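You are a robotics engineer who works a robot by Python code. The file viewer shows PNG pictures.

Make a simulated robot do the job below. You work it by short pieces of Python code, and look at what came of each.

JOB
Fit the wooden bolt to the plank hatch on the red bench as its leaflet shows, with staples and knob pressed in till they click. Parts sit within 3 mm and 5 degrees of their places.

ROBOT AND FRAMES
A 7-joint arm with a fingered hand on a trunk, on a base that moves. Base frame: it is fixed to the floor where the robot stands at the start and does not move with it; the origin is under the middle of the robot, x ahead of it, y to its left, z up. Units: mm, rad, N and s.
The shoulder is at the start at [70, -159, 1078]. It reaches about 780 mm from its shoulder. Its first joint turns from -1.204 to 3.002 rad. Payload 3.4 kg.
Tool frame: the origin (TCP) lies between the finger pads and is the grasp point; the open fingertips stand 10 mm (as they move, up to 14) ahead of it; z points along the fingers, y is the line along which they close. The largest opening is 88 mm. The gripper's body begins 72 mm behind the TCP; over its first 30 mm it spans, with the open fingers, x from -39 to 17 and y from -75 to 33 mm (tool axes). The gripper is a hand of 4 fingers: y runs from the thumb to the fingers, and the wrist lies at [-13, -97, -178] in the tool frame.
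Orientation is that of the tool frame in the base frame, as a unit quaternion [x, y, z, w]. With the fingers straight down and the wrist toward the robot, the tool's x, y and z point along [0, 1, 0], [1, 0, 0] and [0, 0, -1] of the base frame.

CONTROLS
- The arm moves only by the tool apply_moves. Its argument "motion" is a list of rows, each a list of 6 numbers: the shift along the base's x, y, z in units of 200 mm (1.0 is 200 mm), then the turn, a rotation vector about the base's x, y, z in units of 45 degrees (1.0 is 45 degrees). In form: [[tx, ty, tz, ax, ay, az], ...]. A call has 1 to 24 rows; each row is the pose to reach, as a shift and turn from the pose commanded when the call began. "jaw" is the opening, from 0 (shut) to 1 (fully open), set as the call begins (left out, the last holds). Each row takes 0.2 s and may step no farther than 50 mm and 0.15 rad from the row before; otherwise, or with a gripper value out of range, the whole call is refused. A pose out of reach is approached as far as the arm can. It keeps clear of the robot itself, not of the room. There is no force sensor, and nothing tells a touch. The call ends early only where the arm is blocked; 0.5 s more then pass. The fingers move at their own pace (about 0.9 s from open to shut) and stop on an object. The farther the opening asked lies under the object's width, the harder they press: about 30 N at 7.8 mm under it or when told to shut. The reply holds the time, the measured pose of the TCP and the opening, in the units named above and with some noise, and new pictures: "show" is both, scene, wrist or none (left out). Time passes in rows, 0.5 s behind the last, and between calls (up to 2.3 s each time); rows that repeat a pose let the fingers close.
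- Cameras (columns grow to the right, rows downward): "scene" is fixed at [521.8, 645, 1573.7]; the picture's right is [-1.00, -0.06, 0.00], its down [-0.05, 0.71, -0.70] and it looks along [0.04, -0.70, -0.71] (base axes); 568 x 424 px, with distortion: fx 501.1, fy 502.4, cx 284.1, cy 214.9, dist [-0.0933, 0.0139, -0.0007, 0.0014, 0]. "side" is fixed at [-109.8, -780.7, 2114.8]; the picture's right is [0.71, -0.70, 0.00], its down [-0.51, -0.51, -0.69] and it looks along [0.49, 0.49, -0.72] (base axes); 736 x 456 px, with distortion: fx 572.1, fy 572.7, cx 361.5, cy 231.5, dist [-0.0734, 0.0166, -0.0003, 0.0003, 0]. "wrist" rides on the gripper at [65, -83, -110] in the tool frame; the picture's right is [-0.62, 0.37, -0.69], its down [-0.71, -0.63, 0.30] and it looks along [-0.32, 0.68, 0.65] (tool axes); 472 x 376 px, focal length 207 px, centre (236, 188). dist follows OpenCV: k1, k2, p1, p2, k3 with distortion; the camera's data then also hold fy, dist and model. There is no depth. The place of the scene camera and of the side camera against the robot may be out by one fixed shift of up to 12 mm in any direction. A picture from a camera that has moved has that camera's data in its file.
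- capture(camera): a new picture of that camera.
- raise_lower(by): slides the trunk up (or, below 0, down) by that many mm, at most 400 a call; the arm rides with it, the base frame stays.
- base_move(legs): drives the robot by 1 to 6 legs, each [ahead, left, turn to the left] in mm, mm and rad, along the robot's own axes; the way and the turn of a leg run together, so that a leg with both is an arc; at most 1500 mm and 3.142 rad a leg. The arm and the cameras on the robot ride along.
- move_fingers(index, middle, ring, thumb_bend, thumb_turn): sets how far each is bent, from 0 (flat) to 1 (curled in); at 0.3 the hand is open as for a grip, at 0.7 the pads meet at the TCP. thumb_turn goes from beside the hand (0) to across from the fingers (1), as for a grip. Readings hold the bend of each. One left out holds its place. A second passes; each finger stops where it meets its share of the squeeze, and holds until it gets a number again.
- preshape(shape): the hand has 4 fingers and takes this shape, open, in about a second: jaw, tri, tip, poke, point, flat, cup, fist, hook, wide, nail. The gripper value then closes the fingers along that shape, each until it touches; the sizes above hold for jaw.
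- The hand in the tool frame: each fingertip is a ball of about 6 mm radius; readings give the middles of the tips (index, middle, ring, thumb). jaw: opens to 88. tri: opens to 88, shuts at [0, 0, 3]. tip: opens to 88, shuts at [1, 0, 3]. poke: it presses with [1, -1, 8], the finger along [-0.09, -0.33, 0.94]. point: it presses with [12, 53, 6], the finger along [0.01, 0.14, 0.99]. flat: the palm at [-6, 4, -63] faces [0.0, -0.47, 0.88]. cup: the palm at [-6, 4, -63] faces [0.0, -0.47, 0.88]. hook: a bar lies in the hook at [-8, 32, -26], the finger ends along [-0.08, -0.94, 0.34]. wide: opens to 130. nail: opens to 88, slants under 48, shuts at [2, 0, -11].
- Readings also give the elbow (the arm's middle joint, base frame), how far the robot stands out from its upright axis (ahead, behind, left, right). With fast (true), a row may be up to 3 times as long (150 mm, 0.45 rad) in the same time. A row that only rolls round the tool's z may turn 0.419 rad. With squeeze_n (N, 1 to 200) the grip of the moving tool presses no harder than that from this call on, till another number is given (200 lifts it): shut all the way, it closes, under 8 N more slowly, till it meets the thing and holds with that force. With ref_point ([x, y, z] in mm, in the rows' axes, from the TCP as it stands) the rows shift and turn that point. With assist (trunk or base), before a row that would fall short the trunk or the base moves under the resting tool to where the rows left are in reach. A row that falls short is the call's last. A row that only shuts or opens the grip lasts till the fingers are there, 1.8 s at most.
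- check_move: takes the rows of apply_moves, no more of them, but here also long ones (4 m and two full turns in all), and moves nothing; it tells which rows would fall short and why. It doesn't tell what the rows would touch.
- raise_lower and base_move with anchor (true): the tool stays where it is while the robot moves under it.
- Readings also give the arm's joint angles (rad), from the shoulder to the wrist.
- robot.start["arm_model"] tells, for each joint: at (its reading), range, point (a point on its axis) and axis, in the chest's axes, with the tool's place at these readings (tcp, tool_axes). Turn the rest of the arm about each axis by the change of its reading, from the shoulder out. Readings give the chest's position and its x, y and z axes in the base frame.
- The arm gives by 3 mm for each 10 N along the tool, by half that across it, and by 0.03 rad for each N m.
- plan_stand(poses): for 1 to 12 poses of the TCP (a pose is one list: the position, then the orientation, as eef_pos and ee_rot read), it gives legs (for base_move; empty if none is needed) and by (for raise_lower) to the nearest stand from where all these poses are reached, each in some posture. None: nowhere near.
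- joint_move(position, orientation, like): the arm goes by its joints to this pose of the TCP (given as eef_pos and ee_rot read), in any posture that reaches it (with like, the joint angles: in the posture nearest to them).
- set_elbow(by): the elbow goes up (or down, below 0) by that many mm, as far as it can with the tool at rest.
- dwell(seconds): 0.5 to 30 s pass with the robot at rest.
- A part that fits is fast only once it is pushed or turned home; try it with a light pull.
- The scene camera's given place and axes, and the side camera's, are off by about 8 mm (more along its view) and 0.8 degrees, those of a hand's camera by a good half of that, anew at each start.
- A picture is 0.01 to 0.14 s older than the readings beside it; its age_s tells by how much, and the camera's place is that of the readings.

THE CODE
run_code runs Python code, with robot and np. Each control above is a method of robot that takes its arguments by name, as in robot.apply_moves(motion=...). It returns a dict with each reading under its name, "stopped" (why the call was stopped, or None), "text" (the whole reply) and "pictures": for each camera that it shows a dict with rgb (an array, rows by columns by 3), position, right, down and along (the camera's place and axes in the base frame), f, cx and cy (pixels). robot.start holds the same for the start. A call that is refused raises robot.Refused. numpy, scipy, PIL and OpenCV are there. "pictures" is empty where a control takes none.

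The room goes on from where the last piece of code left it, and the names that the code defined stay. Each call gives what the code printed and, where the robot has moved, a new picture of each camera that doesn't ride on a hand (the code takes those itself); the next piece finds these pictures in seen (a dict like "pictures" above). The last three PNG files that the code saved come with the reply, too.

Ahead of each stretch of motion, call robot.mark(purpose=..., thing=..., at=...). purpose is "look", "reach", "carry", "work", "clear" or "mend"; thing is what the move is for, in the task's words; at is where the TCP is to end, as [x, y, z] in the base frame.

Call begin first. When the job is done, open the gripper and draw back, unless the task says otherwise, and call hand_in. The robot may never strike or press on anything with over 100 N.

Request:
begin()

```text
The code runs in /workdir/runs/start0.
time_s: 0.0
eef_pos: [442.5, 118.0, 1122.3]
ee_rot: [0.707, 0.707, 0.0, -0.001]
opening: 87.5
shape: jaw
bend: [0.3, 0.3, 0.3, 0.3, 0.97]
fingertips: [[5.0, 48.6, 1.9], [-9.0, 49.3, 3.5], [-22.7, 50.0, 0.3], [-0.2, -50.2, 1.1]]
joint angles: [2.464, 0.147, 1.335, 1.588, 1.819, 1.375, -1.754]
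elbow: [251.6, -172.5, 1291.7]
trunk travel left (down, up): [-700.0, 140.0]
robot x, y, heading: [2.4, 4.8, 0.004]
stands out: [506.0, 225.0, 226.0, 233.0]
chest position: [-0.0, -0.3, 1076.8]
chest axes: [[1.0, 0.0, -0.0005], [0.0, 1.0, 0.0004], [0.0005, -0.0004, 1.0]]
at 0 s; pictures: scene, side
```

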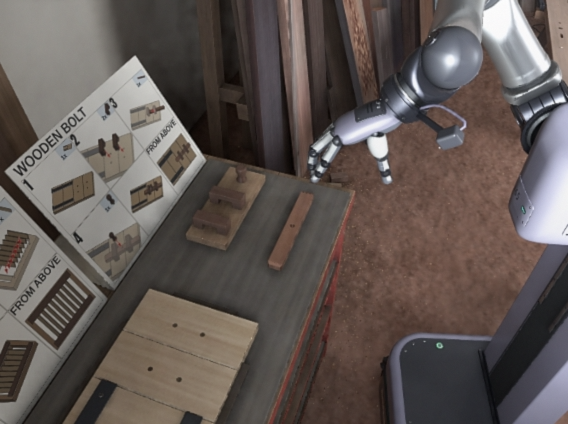

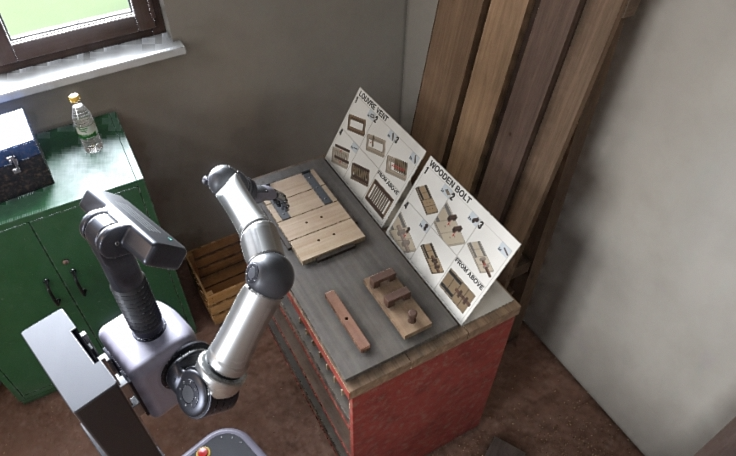

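```python
import numpy as np, cv2
from PIL import Image
print(robot.start.keys())
for k,v in robot.start.items():
    if k!='pictures': print(k, v)
for k,p in robot.start['pictures'].items():
    print(k,{a:(b if a!='rgb' else b.shape) for a,b in p.items()})
def crop(img,box,s,name):
    x0,y0,x1,y1=box
    im=cv2.resize(img[y0:y1,x0:x1],None,fx=s,fy=s,interpolation=cv2.INTER_CUBIC)
    Image.fromarray(im).save(name)
sc=robot.start['pictures']['scene']['rgb']; sd=robot.start['pictures']['side']['rgb']
crop(sc,(0,40,220,300),5,'a.png')
crop(sd,(380,140,530,330),6,'b.png')
crop(sc,(170,150,340,290),7,'c.png')
```

```text
dict_keys(['stopped', 'text', 'time_s', 'eef_pos', 'ee_rot', 'opening', 'shape', 'bend', 'fingertips', 'joint angles', 'elbow', 'trunk travel left (down, up)', 'robot x, y, heading', 'stands out', 'chest position', 'chest axes', 'pictures', 'arm_model'])
stopped None
text time_s: 0.0
eef_pos: [442.5, 118.0, 1122.3]
ee_rot: [0.707, 0.707, 0.0, -0.001]
opening: 87.5
shape: jaw
bend: [0.3, 0.3, 0.3, 0.3, 0.97]
fingertips: [[5.0, 48.6, 1.9], [-9.0, 49.3, 3.5], [-22.7, 50.0, 0.3], [-0.2, -50.2, 1.1]]
joint angles: [2.464, 0.147, 1.335, 1.588, 1.819, 1.375, -1.754]
elbow: [251.6, -172.5, 1291.7]
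trunk travel left (down, up): [-700.0, 140.0]
robot x, y, heading: [2.4, 4.8, 0.004]
stands out: [506.0, 225.0, 226.0, 233.0]
chest position: [-0.0, -0.3, 1076.8]
chest axes: [[1.0, 0.0, -0.0005], [0.0, 1.0, 0.0004], [0.0005, -0.0004, 1.0]]
time_s 0.0
eef_pos [442.5, 118.0, 1122.3]
ee_rot [0.707, 0.707, 0.0, -0.001]
opening 87.5
shape jaw
bend [0.3, 0.3, 0.3, 0.3, 0.97]
fingertips [[5.0, 48.6, 1.9], [-9.0, 49.3, 3.5], [-22.7, 50.0, 0.3], [-0.2, -50.2, 1.1]]
joint angles [2.464, 0.147, 1.335, 1.588, 1.819, 1.375, -1.754]
elbow [251.6, -172.5, 1291.7]
trunk travel left (down, up) [-700.0, 140.0]
robot x, y, heading [2.4, 4.8, 0.004]
stands out [506.0, 225.0, 226.0, 233.0]
chest position [-0.0, -0.3, 1076.8]
chest axes [[1.0, 0.0, -0.0005], [0.0, 1.0, 0.0004], [0.0005, -0.0004, 1.0]]
arm_model {'at': [2.4651, 0.14678, 1.33588, 1.58842, 1.81793, 1.37445, -1.75336], 'range': [[-1.15192, 2.96706], [-0.40143, 2.56563], [-2.56563, 2.56563], [0.03491, 2.51327], [-2.86234, 2.86234], [-2.00713, 2.00713], [-3.00197, 3.00197]], 'point': [[69.5, -91.7, 0.4], [69.5, -158.3, 0.4], [121.4, -170.6, 65.1], [250.3, -171.7, 215.3], [292.4, -85.1, 232.7], [344.0, 106.6, 223.0], [377.2, 106.5, 179.1]], 'axis': [[0.0, -1.0, 0.0004], [0.7801, -0.0003, -0.6256], [0.6189, -0.146, 0.7718], [-0.7374, 0.2306, 0.6349], [0.2597, 0.9645, -0.0488], [-0.785, 0.1814, -0.5923], [0.6023, -0.0003, -0.7983]], 'slides': [False, False, False, False, False, False, False], 'tcp': [441.0, 119.1, 45.2], 'tool_axes': [[0.0, 1.0, -0.0004], [1.0, 0.0, 0.0005], [0.0005, -0.0004, -1.0]]}
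scene {'position': array([ 521.8,  645. , 1573.7]), 'right': array([-0.9979, -0.0641,  0.    ]), 'down': array([-0.0457,  0.7119, -0.7008]), 'along': array([ 0.0449, -0.6994, -0.7133]), 'f': 501.1, 'cx': 284.1, 'cy': 214.9, 'fy': 502.4, 'dist': array([-0.0933,  0.0139, -0.0007,  0.0014,  0.    ]), 'model': 'radial', 'age_s': 0.05, 'rgb': (424, 568, 3)}
wrist {'position': array([ 359. ,  183.7, 1231. ]), 'right': array([ 0.3688, -0.621 ,  0.6915]), 'down': array([-0.6305, -0.7139, -0.3048]), 'along': array([ 0.683 , -0.3236, -0.6548]), 'f': 207.3, 'cx': 236.0, 'cy': 188.0, 'age_s': 0.021, 'rgb': (376, 472, 3)}
side {'position': array([-109.8, -780.7, 2114.8]), 'right': array([ 0.7114, -0.7028,  0.    ]), 'down': array([-0.5065, -0.5128, -0.6932]), 'along': array([ 0.4871,  0.4931, -0.7208]), 'f': 572.1, 'cx': 361.5, 'cy': 231.5, 'fy': 572.7, 'dist': array([-0.0734,  0.0166, -0.0003,  0.0003,  0.    ]), 'model': 'radial', 'age_s': 0.039, 'rgb': (456, 736, 3)}
at 0 s; pictures: a.png, b.png, c.png
```

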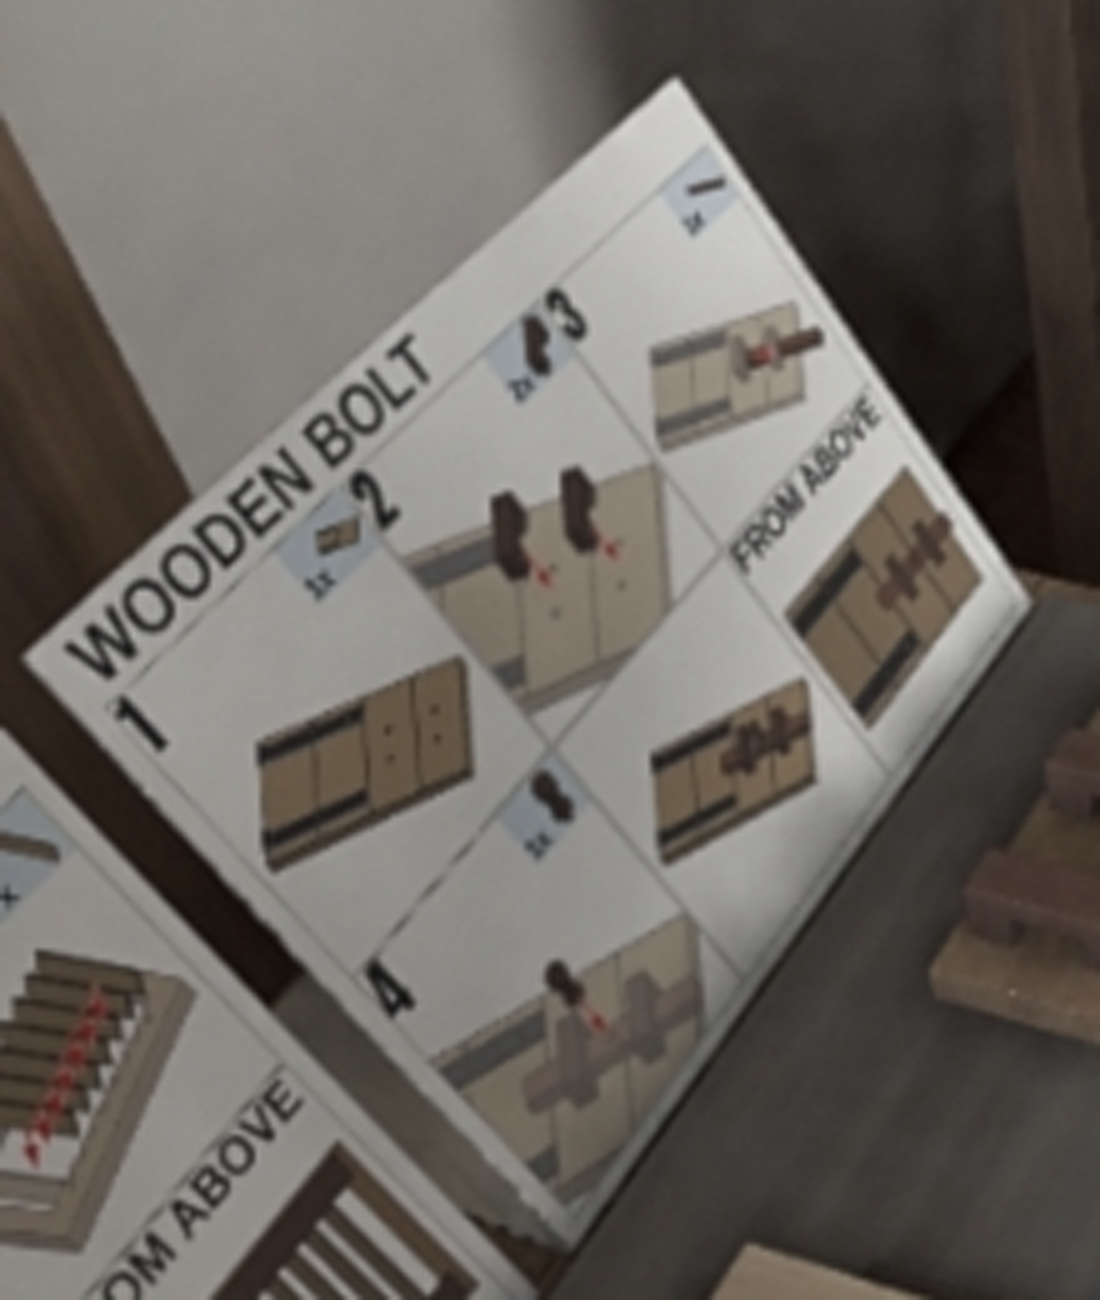

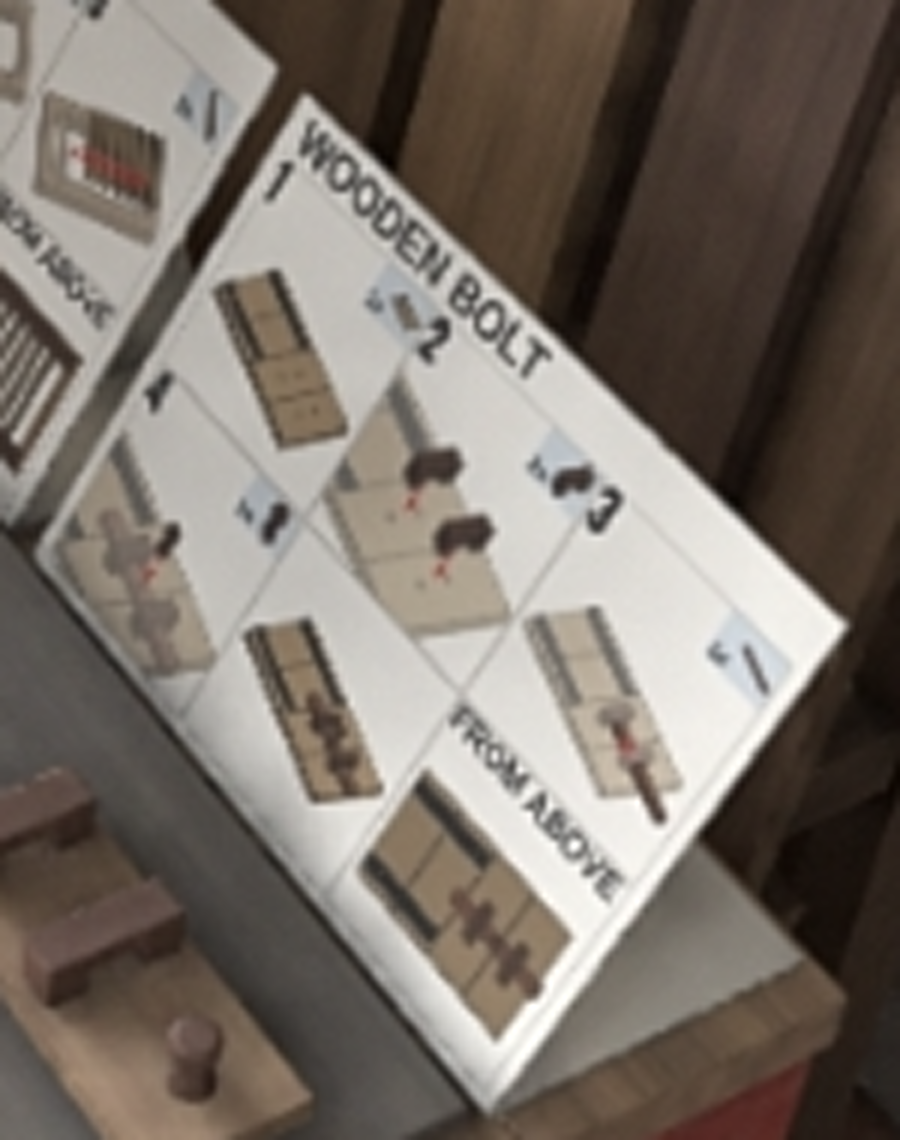

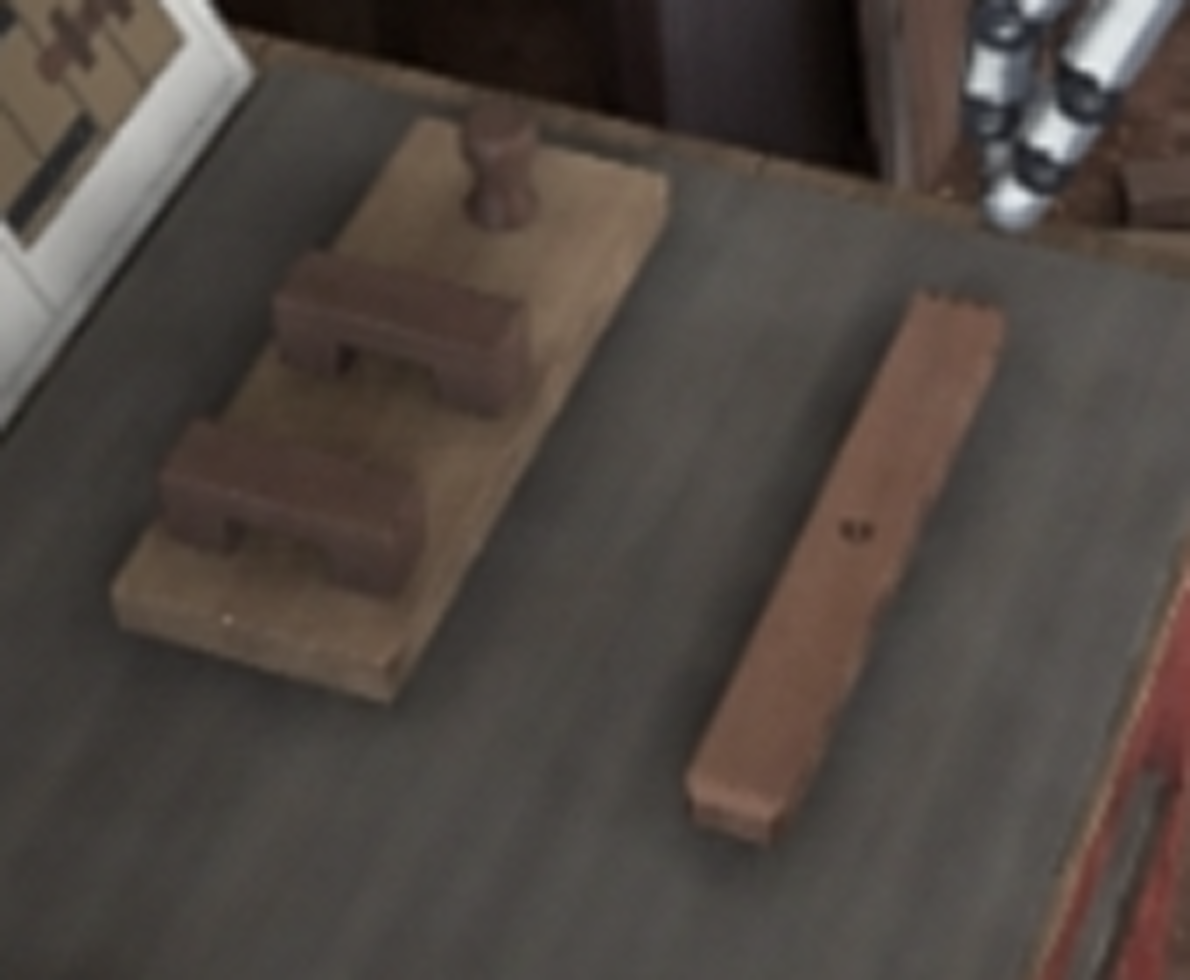

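```python
def cap(cam,n=1):
    ps=[robot.capture(camera=cam) for _ in range(n)]
    p=dict(ps[-1]['pictures'][cam])
    p['rgb']=np.clip(np.mean([q['pictures'][cam]['rgb'].astype(float) for q in ps],0)+0.5,0,255).astype(np.uint8)
    p['eef']=np.mean([q['eef_pos'] for q in ps],0); p['rot']=np.array(ps[-1]['ee_rot'])
    p['position']=np.mean([q['pictures'][cam]['position'] for q in ps],0)
    p['tips']=np.array(ps[-1]['fingertips'])
    return p
S0=cap('scene',6); D0=cap('side',6); W0=cap('wrist',4)
crop(W0['rgb'],(0,0,472,376),3,'w.png')
def rect(img,pts,w,h):
    H=cv2.getPerspectiveTransform(np.float32(pts),np.float32([[0,0],[w,0],[w,h],[0,h]]))
    return cv2.warpPerspective(img,H,(w,h),flags=cv2.INTER_CUBIC)
a=rect(S0['rgb'],[[22/5-.4,40+655/5-.4],[678/5-.4,40+75/5-.4],[1032/5-.4,40+600/5-.4],[565/5-.4,40+1250/5-.4]],1400,1000)
b=rect(D0['rgb'],[[380+303/6-.4,140+95/6-.4],[380+848/6-.4,140+625/6-.4],[380+487/6-.4,140+1112/6-.4],[380+35/6-.4,140+548/6-.4]],1400,1000)
Image.fromarray(a).save('a.png');Image.fromarray(b).save('b.png')
print(robot.capture(camera='wrist')['time_s'])
```

```text
Traceback (most recent call last):
  File "code2", line 10, in <module>
    S0=cap('scene',6); D0=cap('side',6); W0=cap('wrist',4)
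  File "code2", line 6, in cap
    p['eef']=np.mean([q['eef_pos'] for q in ps],0); p['rot']=np.array(ps[-1]['ee_rot'])
                      ~^^^^^^^^^^^
KeyError: 'eef_pos'
at 0 s; pictures: none, as the robot has not moved
```

```python
r=robot.capture(camera='wrist'); print(r.keys(), r['text'])
def cap(cam,n=1):
    ps=[robot.capture(camera=cam) for _ in range(n)]
    p=dict(ps[-1]['pictures'][cam])
    p['rgb']=np.clip(np.mean([q['pictures'][cam]['rgb'].astype(float) for q in ps],0)+0.5,0,255).astype(np.uint8)
    for k in ['position','right','down','along']:
        p[k]=np.mean([q['pictures'][cam][k] for q in ps],0)
    return p
S0=cap('scene',6); D0=cap('side',6); W0=cap('wrist',4)
crop(W0['rgb'],(0,0,472,376),3,'w.png')
def rect(img,pts,w,h):
    H=cv2.getPerspectiveTransform(np.float32(pts),np.float32([[0,0],[w,0],[w,h],[0,h]]))
    return cv2.warpPerspective(img,H,(w,h),flags=cv2.INTER_CUBIC)
a=rect(S0['rgb'],[[22/5-.4,40+655/5-.4],[678/5-.4,40+75/5-.4],[1032/5-.4,40+600/5-.4],[565/5-.4,40+1250/5-.4]],1400,1000)
b=rect(D0['rgb'],[[380+303/6-.4,140+95/6-.4],[380+848/6-.4,140+625/6-.4],[380+487/6-.4,140+1112/6-.4],[380+35/6-.4,140+548/6-.4]],1400,1000)
Image.fromarray(a).save('a.png');Image.fromarray(b).save('b.png')
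```

```text
dict_keys(['stopped', 'text', 'taken', 'pictures']) taken
at 0 s; pictures: w.png, a.png, b.png
```

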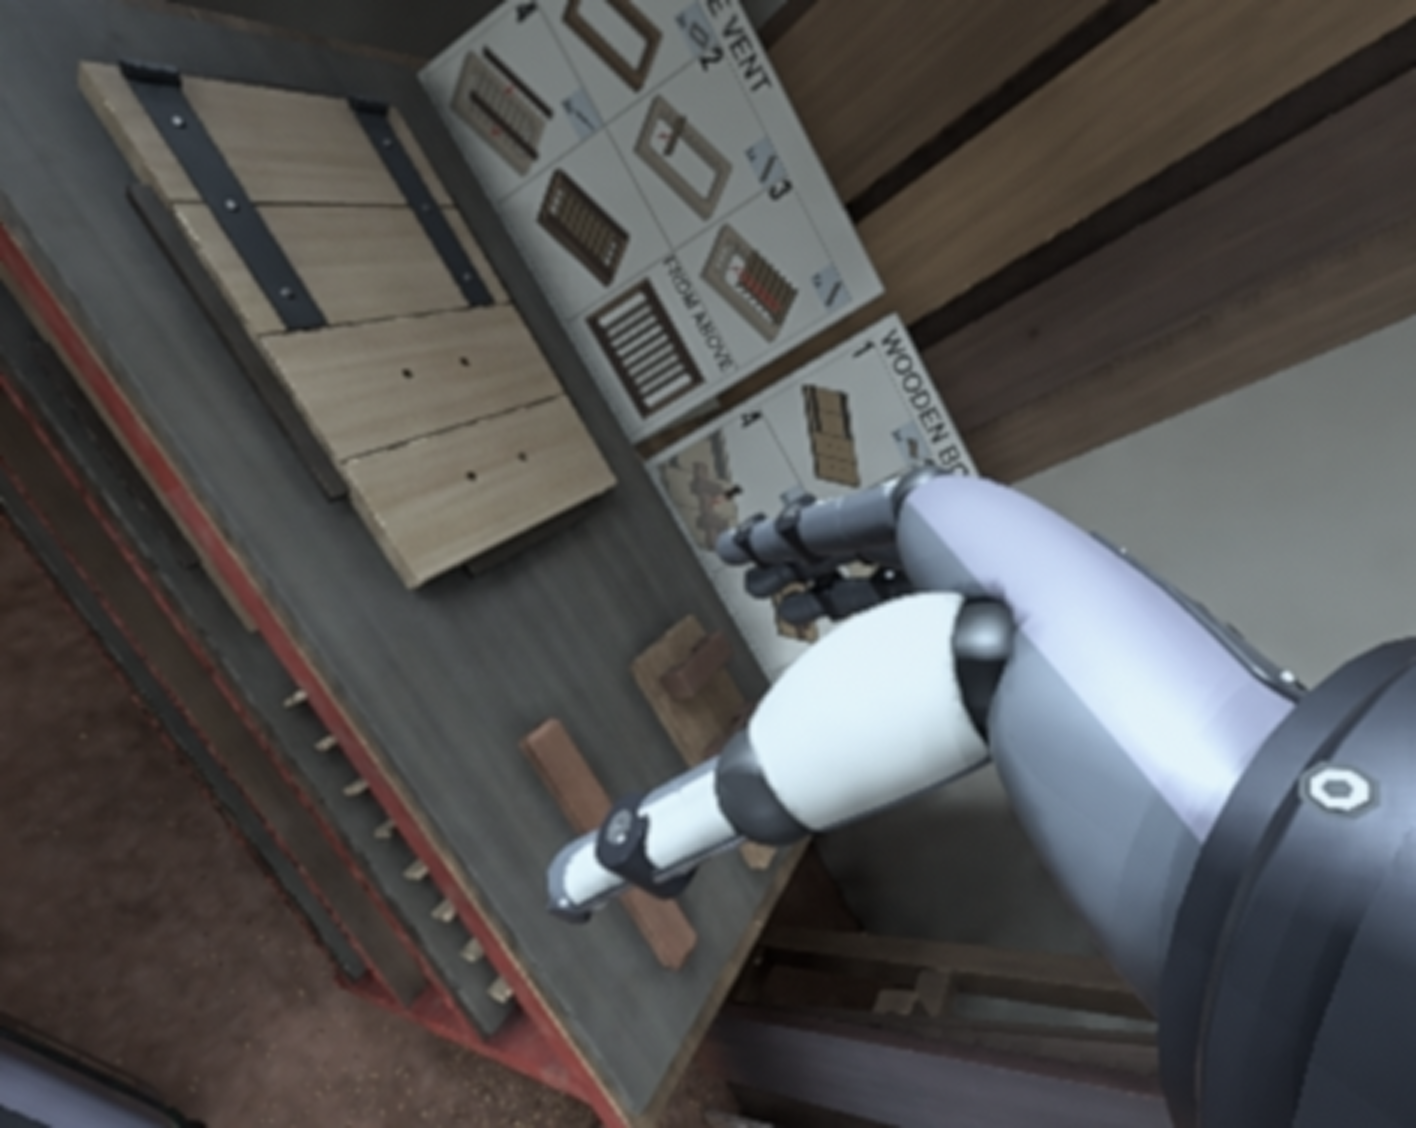

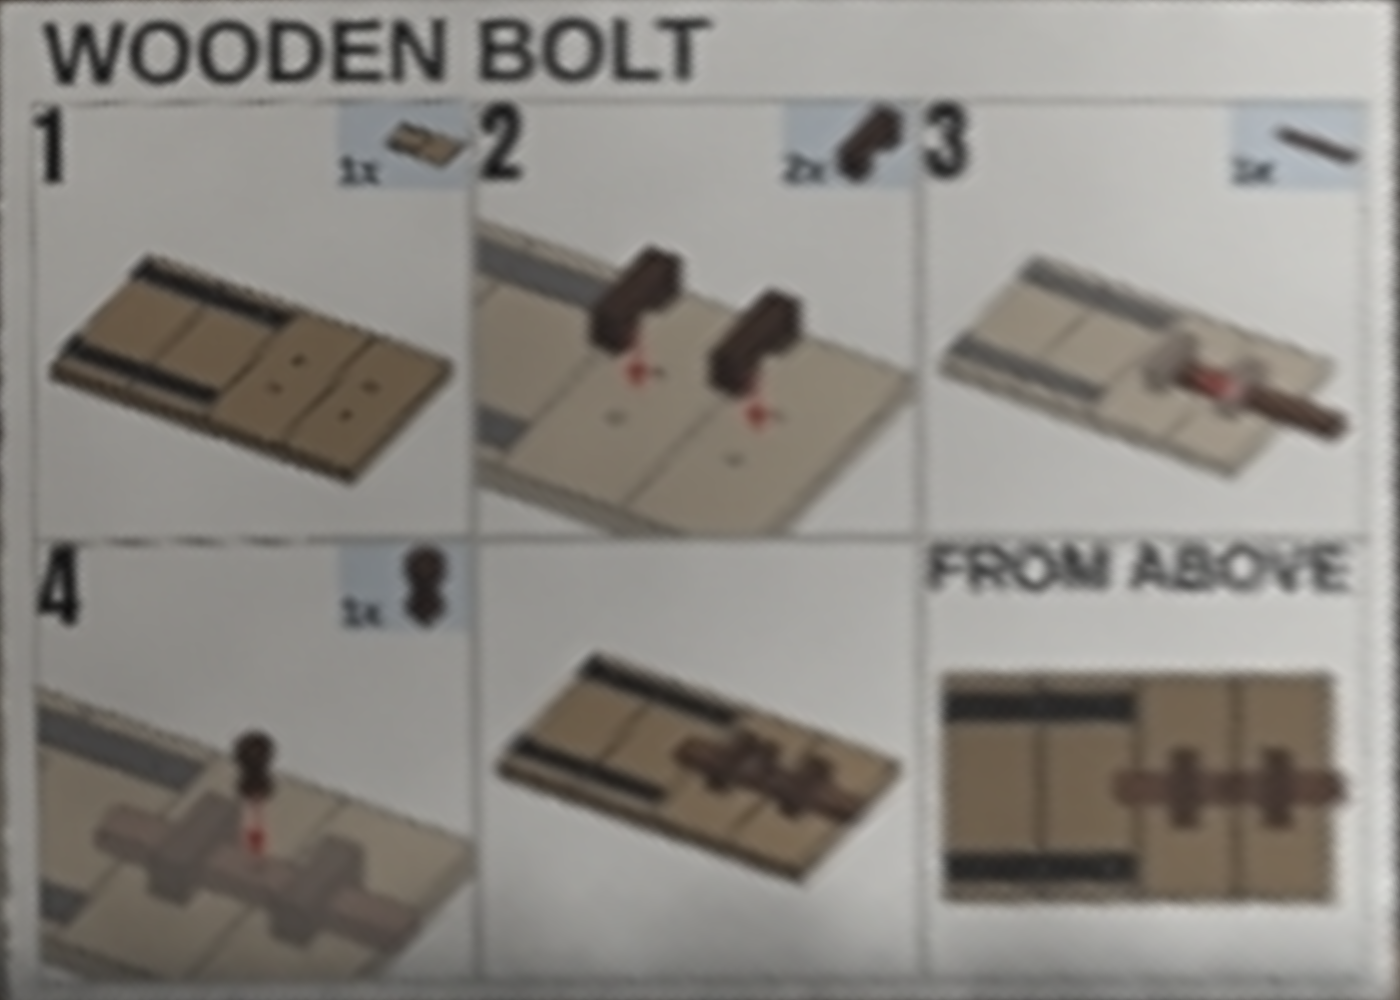

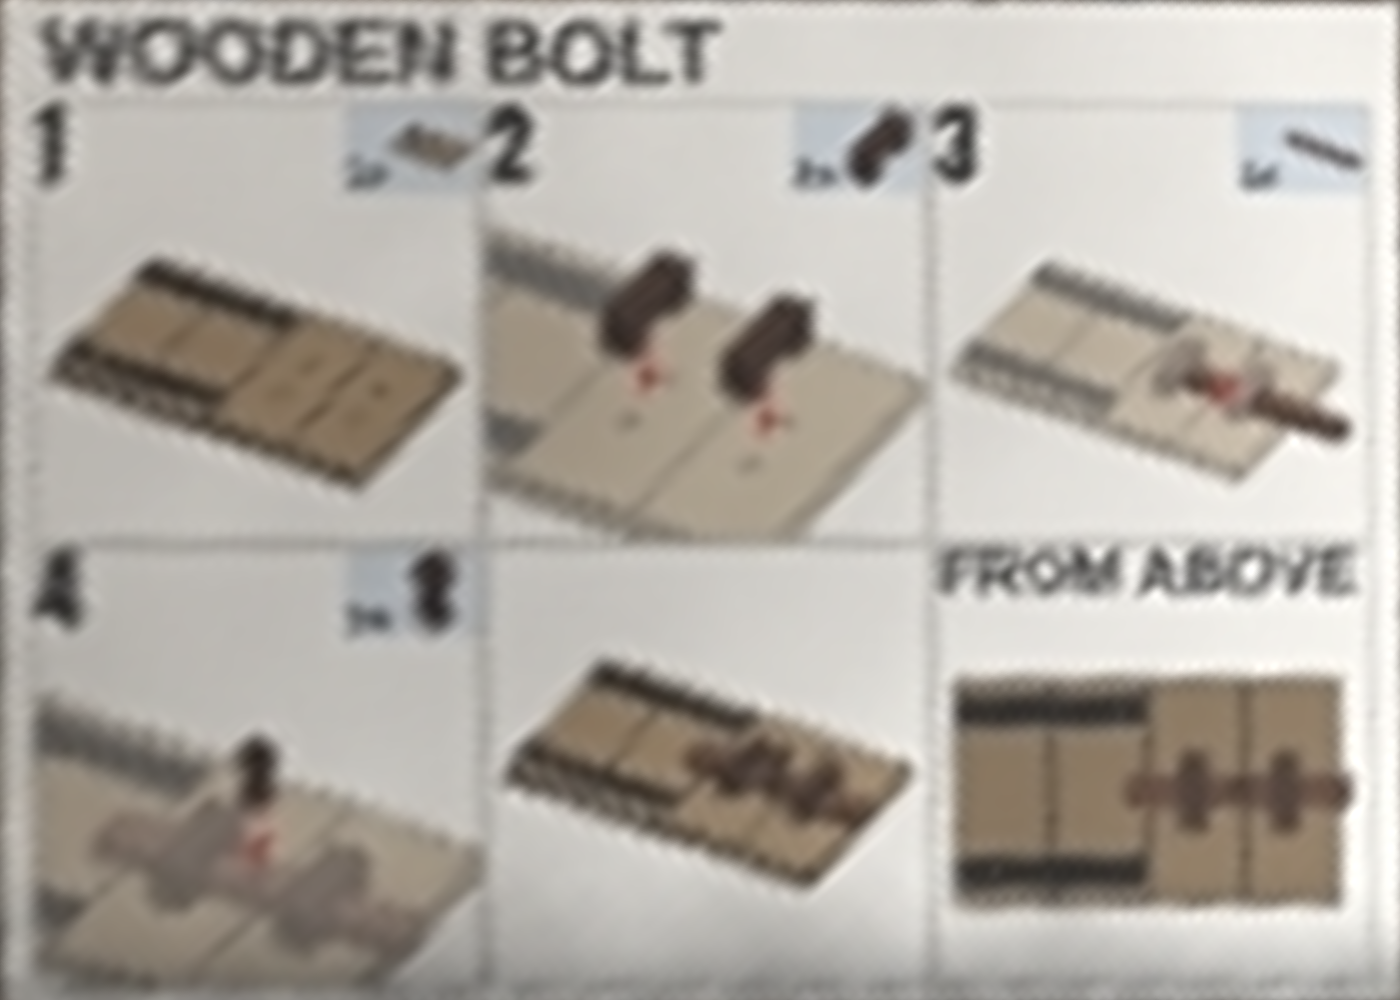

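```python
from scipy.spatial.transform import Rotation as Ro
from scipy.optimize import least_squares
def Rm(c):
    M=np.array([c['right'],c['down'],c['along']],float); u,_,vt=np.linalg.svd(M); return u@vt
def proj(c,P):
    P=np.atleast_2d(np.asarray(P,float)); q=(P-c['position'])@Rm(c).T
    x=q[:,0]/q[:,2]; y=q[:,1]/q[:,2]
    if 'dist' in c:
        k1,k2,p1,p2,k3=c['dist']; r2=x*x+y*y; g=1+k1*r2+k2*r2*r2+k3*r2**3
        x,y=x*g+2*p1*x*y+p2*(r2+2*x*x), y*g+p1*(r2+2*y*y)+2*p2*x*y
    return np.c_[c['f']*x+c['cx'], c.get('fy',c['f'])*y+c['cy']]
def ray(c,uv):
    uv=np.atleast_2d(np.asarray(uv,float))
    K=np.array([[c['f'],0,c['cx']],[0,c.get('fy',c['f']),c['cy']],[0,0,1]])
    n=cv2.undistortPoints(uv.reshape(-1,1,2),K,np.asarray(c.get('dist',np.zeros(5)),float)).reshape(-1,2)
    d=np.c_[n,np.ones(len(n))]@Rm(c); return d/np.linalg.norm(d,axis=1)[:,None]
def onz(c,uv,z):
    d=ray(c,uv); t=(z-c['position'][2])/d[:,2]; return c['position']+d*t[:,None]
def tri(obs):
    A=np.zeros((3,3));b=np.zeros(3)
    for c,uv in obs:
        d=ray(c,uv)[0]; M=np.eye(3)-np.outer(d,d); A+=M; b+=M@c['position']
    P=np.linalg.solve(A,b); return P,[np.round(proj(c,P)[0]-uv,1) for c,uv in obs]
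def zoom(c,box,s,name,pts=None,gain=1.0,step=10,lines=None,grid=True):
    img=c['rgb'] if isinstance(c,dict) else c
    x0,y0,x1,y1=box
    im=cv2.resize(np.clip(img[y0:y1,x0:x1].astype(float)*gain,0,255).astype(np.uint8),None,fx=s,fy=s,interpolation=cv2.INTER_CUBIC)
    T=lambda u,v:(int(round((u-x0+.5)*s-.5)),int(round((v-y0+.5)*s-.5)))
    if grid:
      for u in range(-(-x0//step)*step,x1,step):
        a=T(u,y0)[0]; cv2.line(im,(a,0),(a,8),(255,255,0),1); cv2.putText(im,str(u),(a-12,20),0,0.4,(255,255,0),1)
        for v in range(-(-y0//step)*step,y1,step): cv2.circle(im,T(u,v),1,(0,255,255),-1)
      for v in range(-(-y0//step)*step,y1,step):
        a=T(x0,v)[1]; cv2.line(im,(0,a),(8,a),(255,255,0),1); cv2.putText(im,str(v),(10,a+4),0,0.4,(255,255,0),1)
    if pts is not None:
        for u,v in pts: cv2.drawMarker(im,T(u,v),(0,255,0),cv2.MARKER_CROSS,9,1)
    if lines is not None:
        for a,b in lines: cv2.line(im,T(*a),T(*b),(0,255,0),1,cv2.LINE_AA)
    if name: Image.fromarray(im).save(name)
    return im
zoom(S0,(80,280,270,424),7,'a.png',gain=1.3)
zoom(D0,(250,160,380,275),10,'b.png')
zoom(D0,(315,260,440,360),10,'c.png',gain=1.3)
```

```text
at 0 s; pictures: a.png, b.png, c.png
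```

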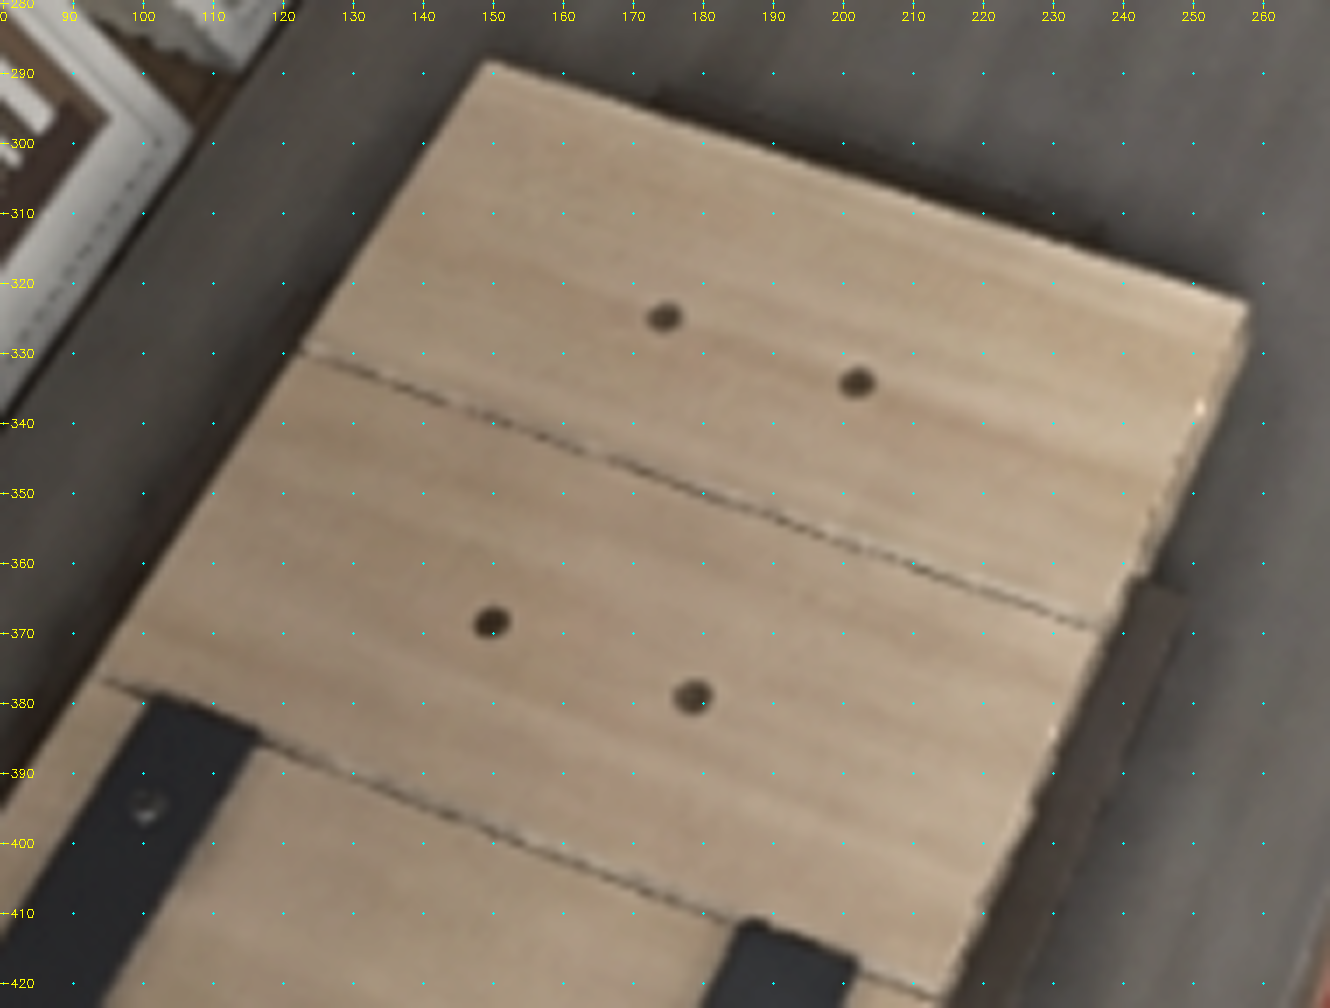

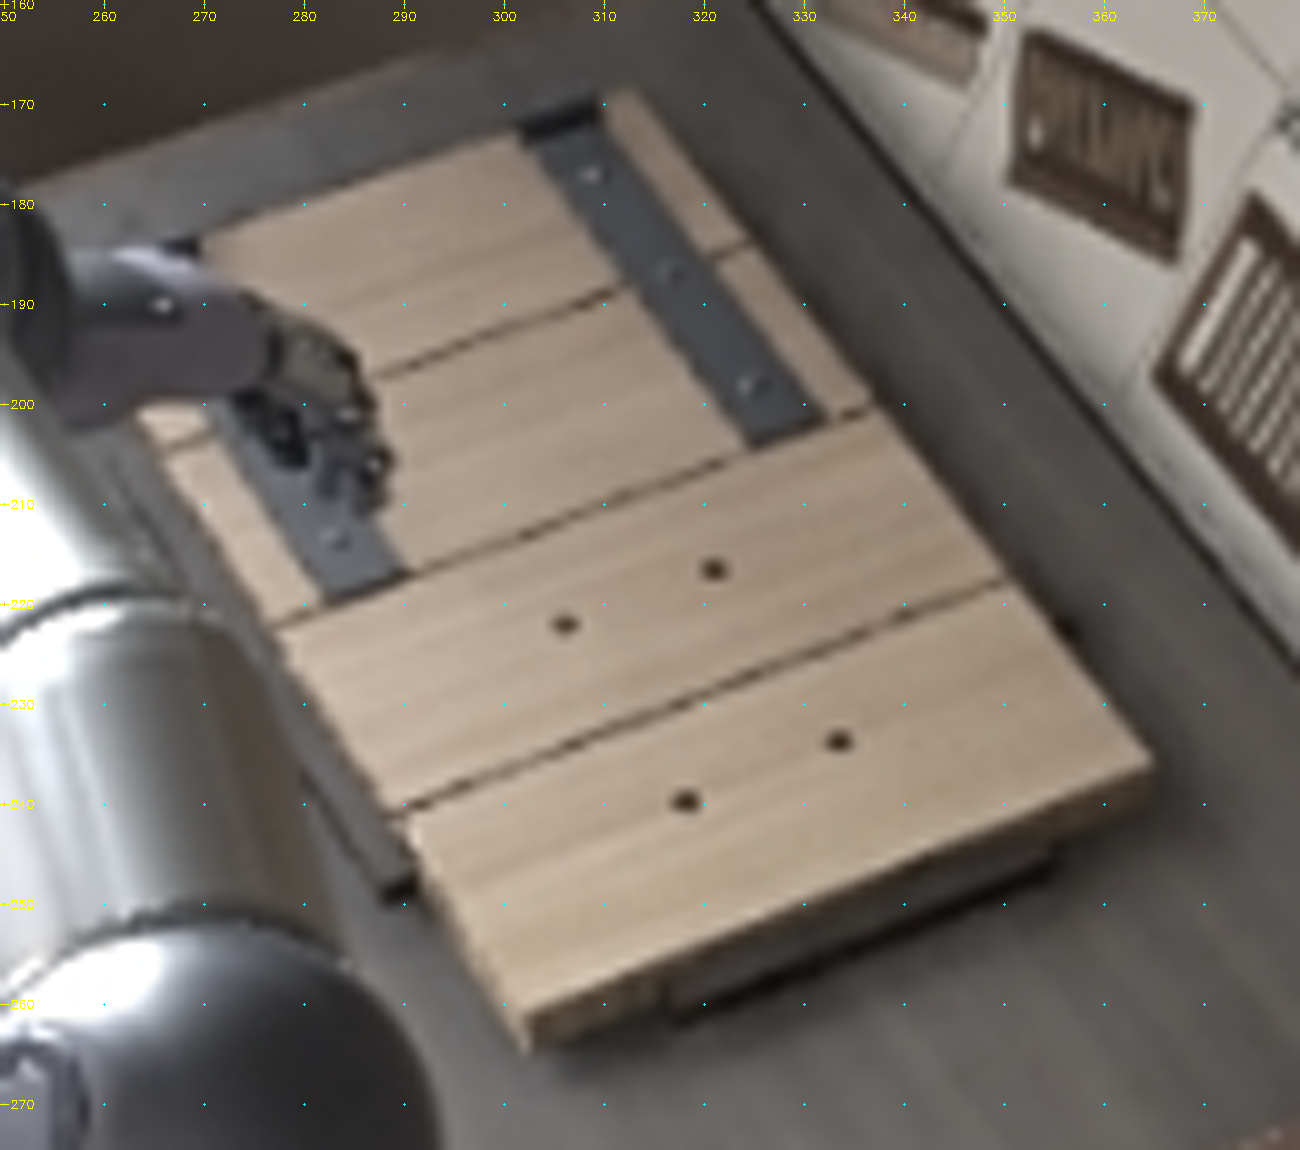

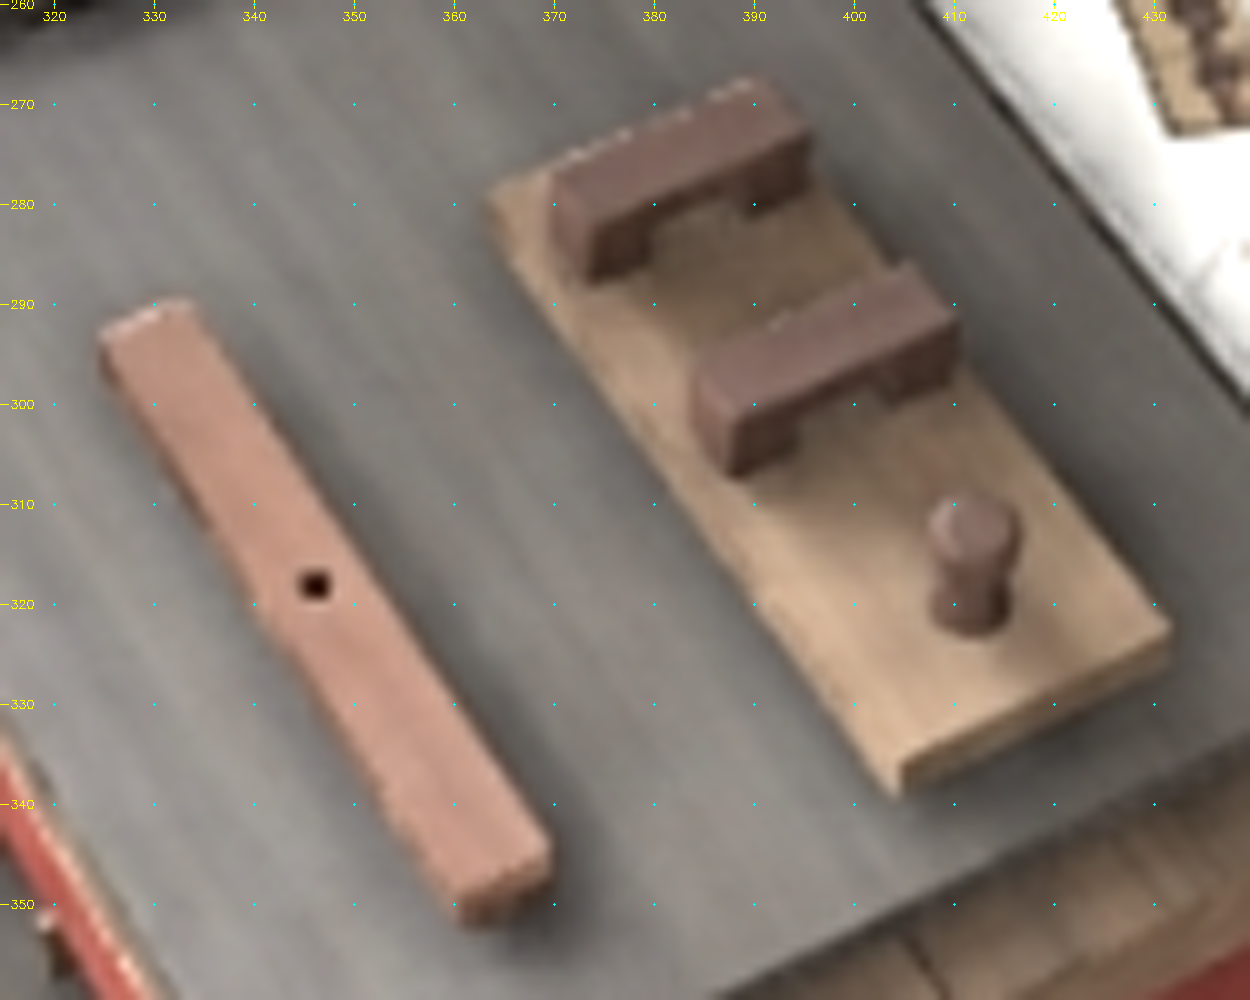

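```python
zoom(S0,(180,155,325,280),9,'a.png',gain=1.6)
zoom(W0,(70,85,220,205),9,'b.png',gain=1.4)
zoom(W0,(160,170,290,335),7,'c.png',gain=1.6)
```

```text
at 0 s; pictures: a.png, b.png, c.png
```

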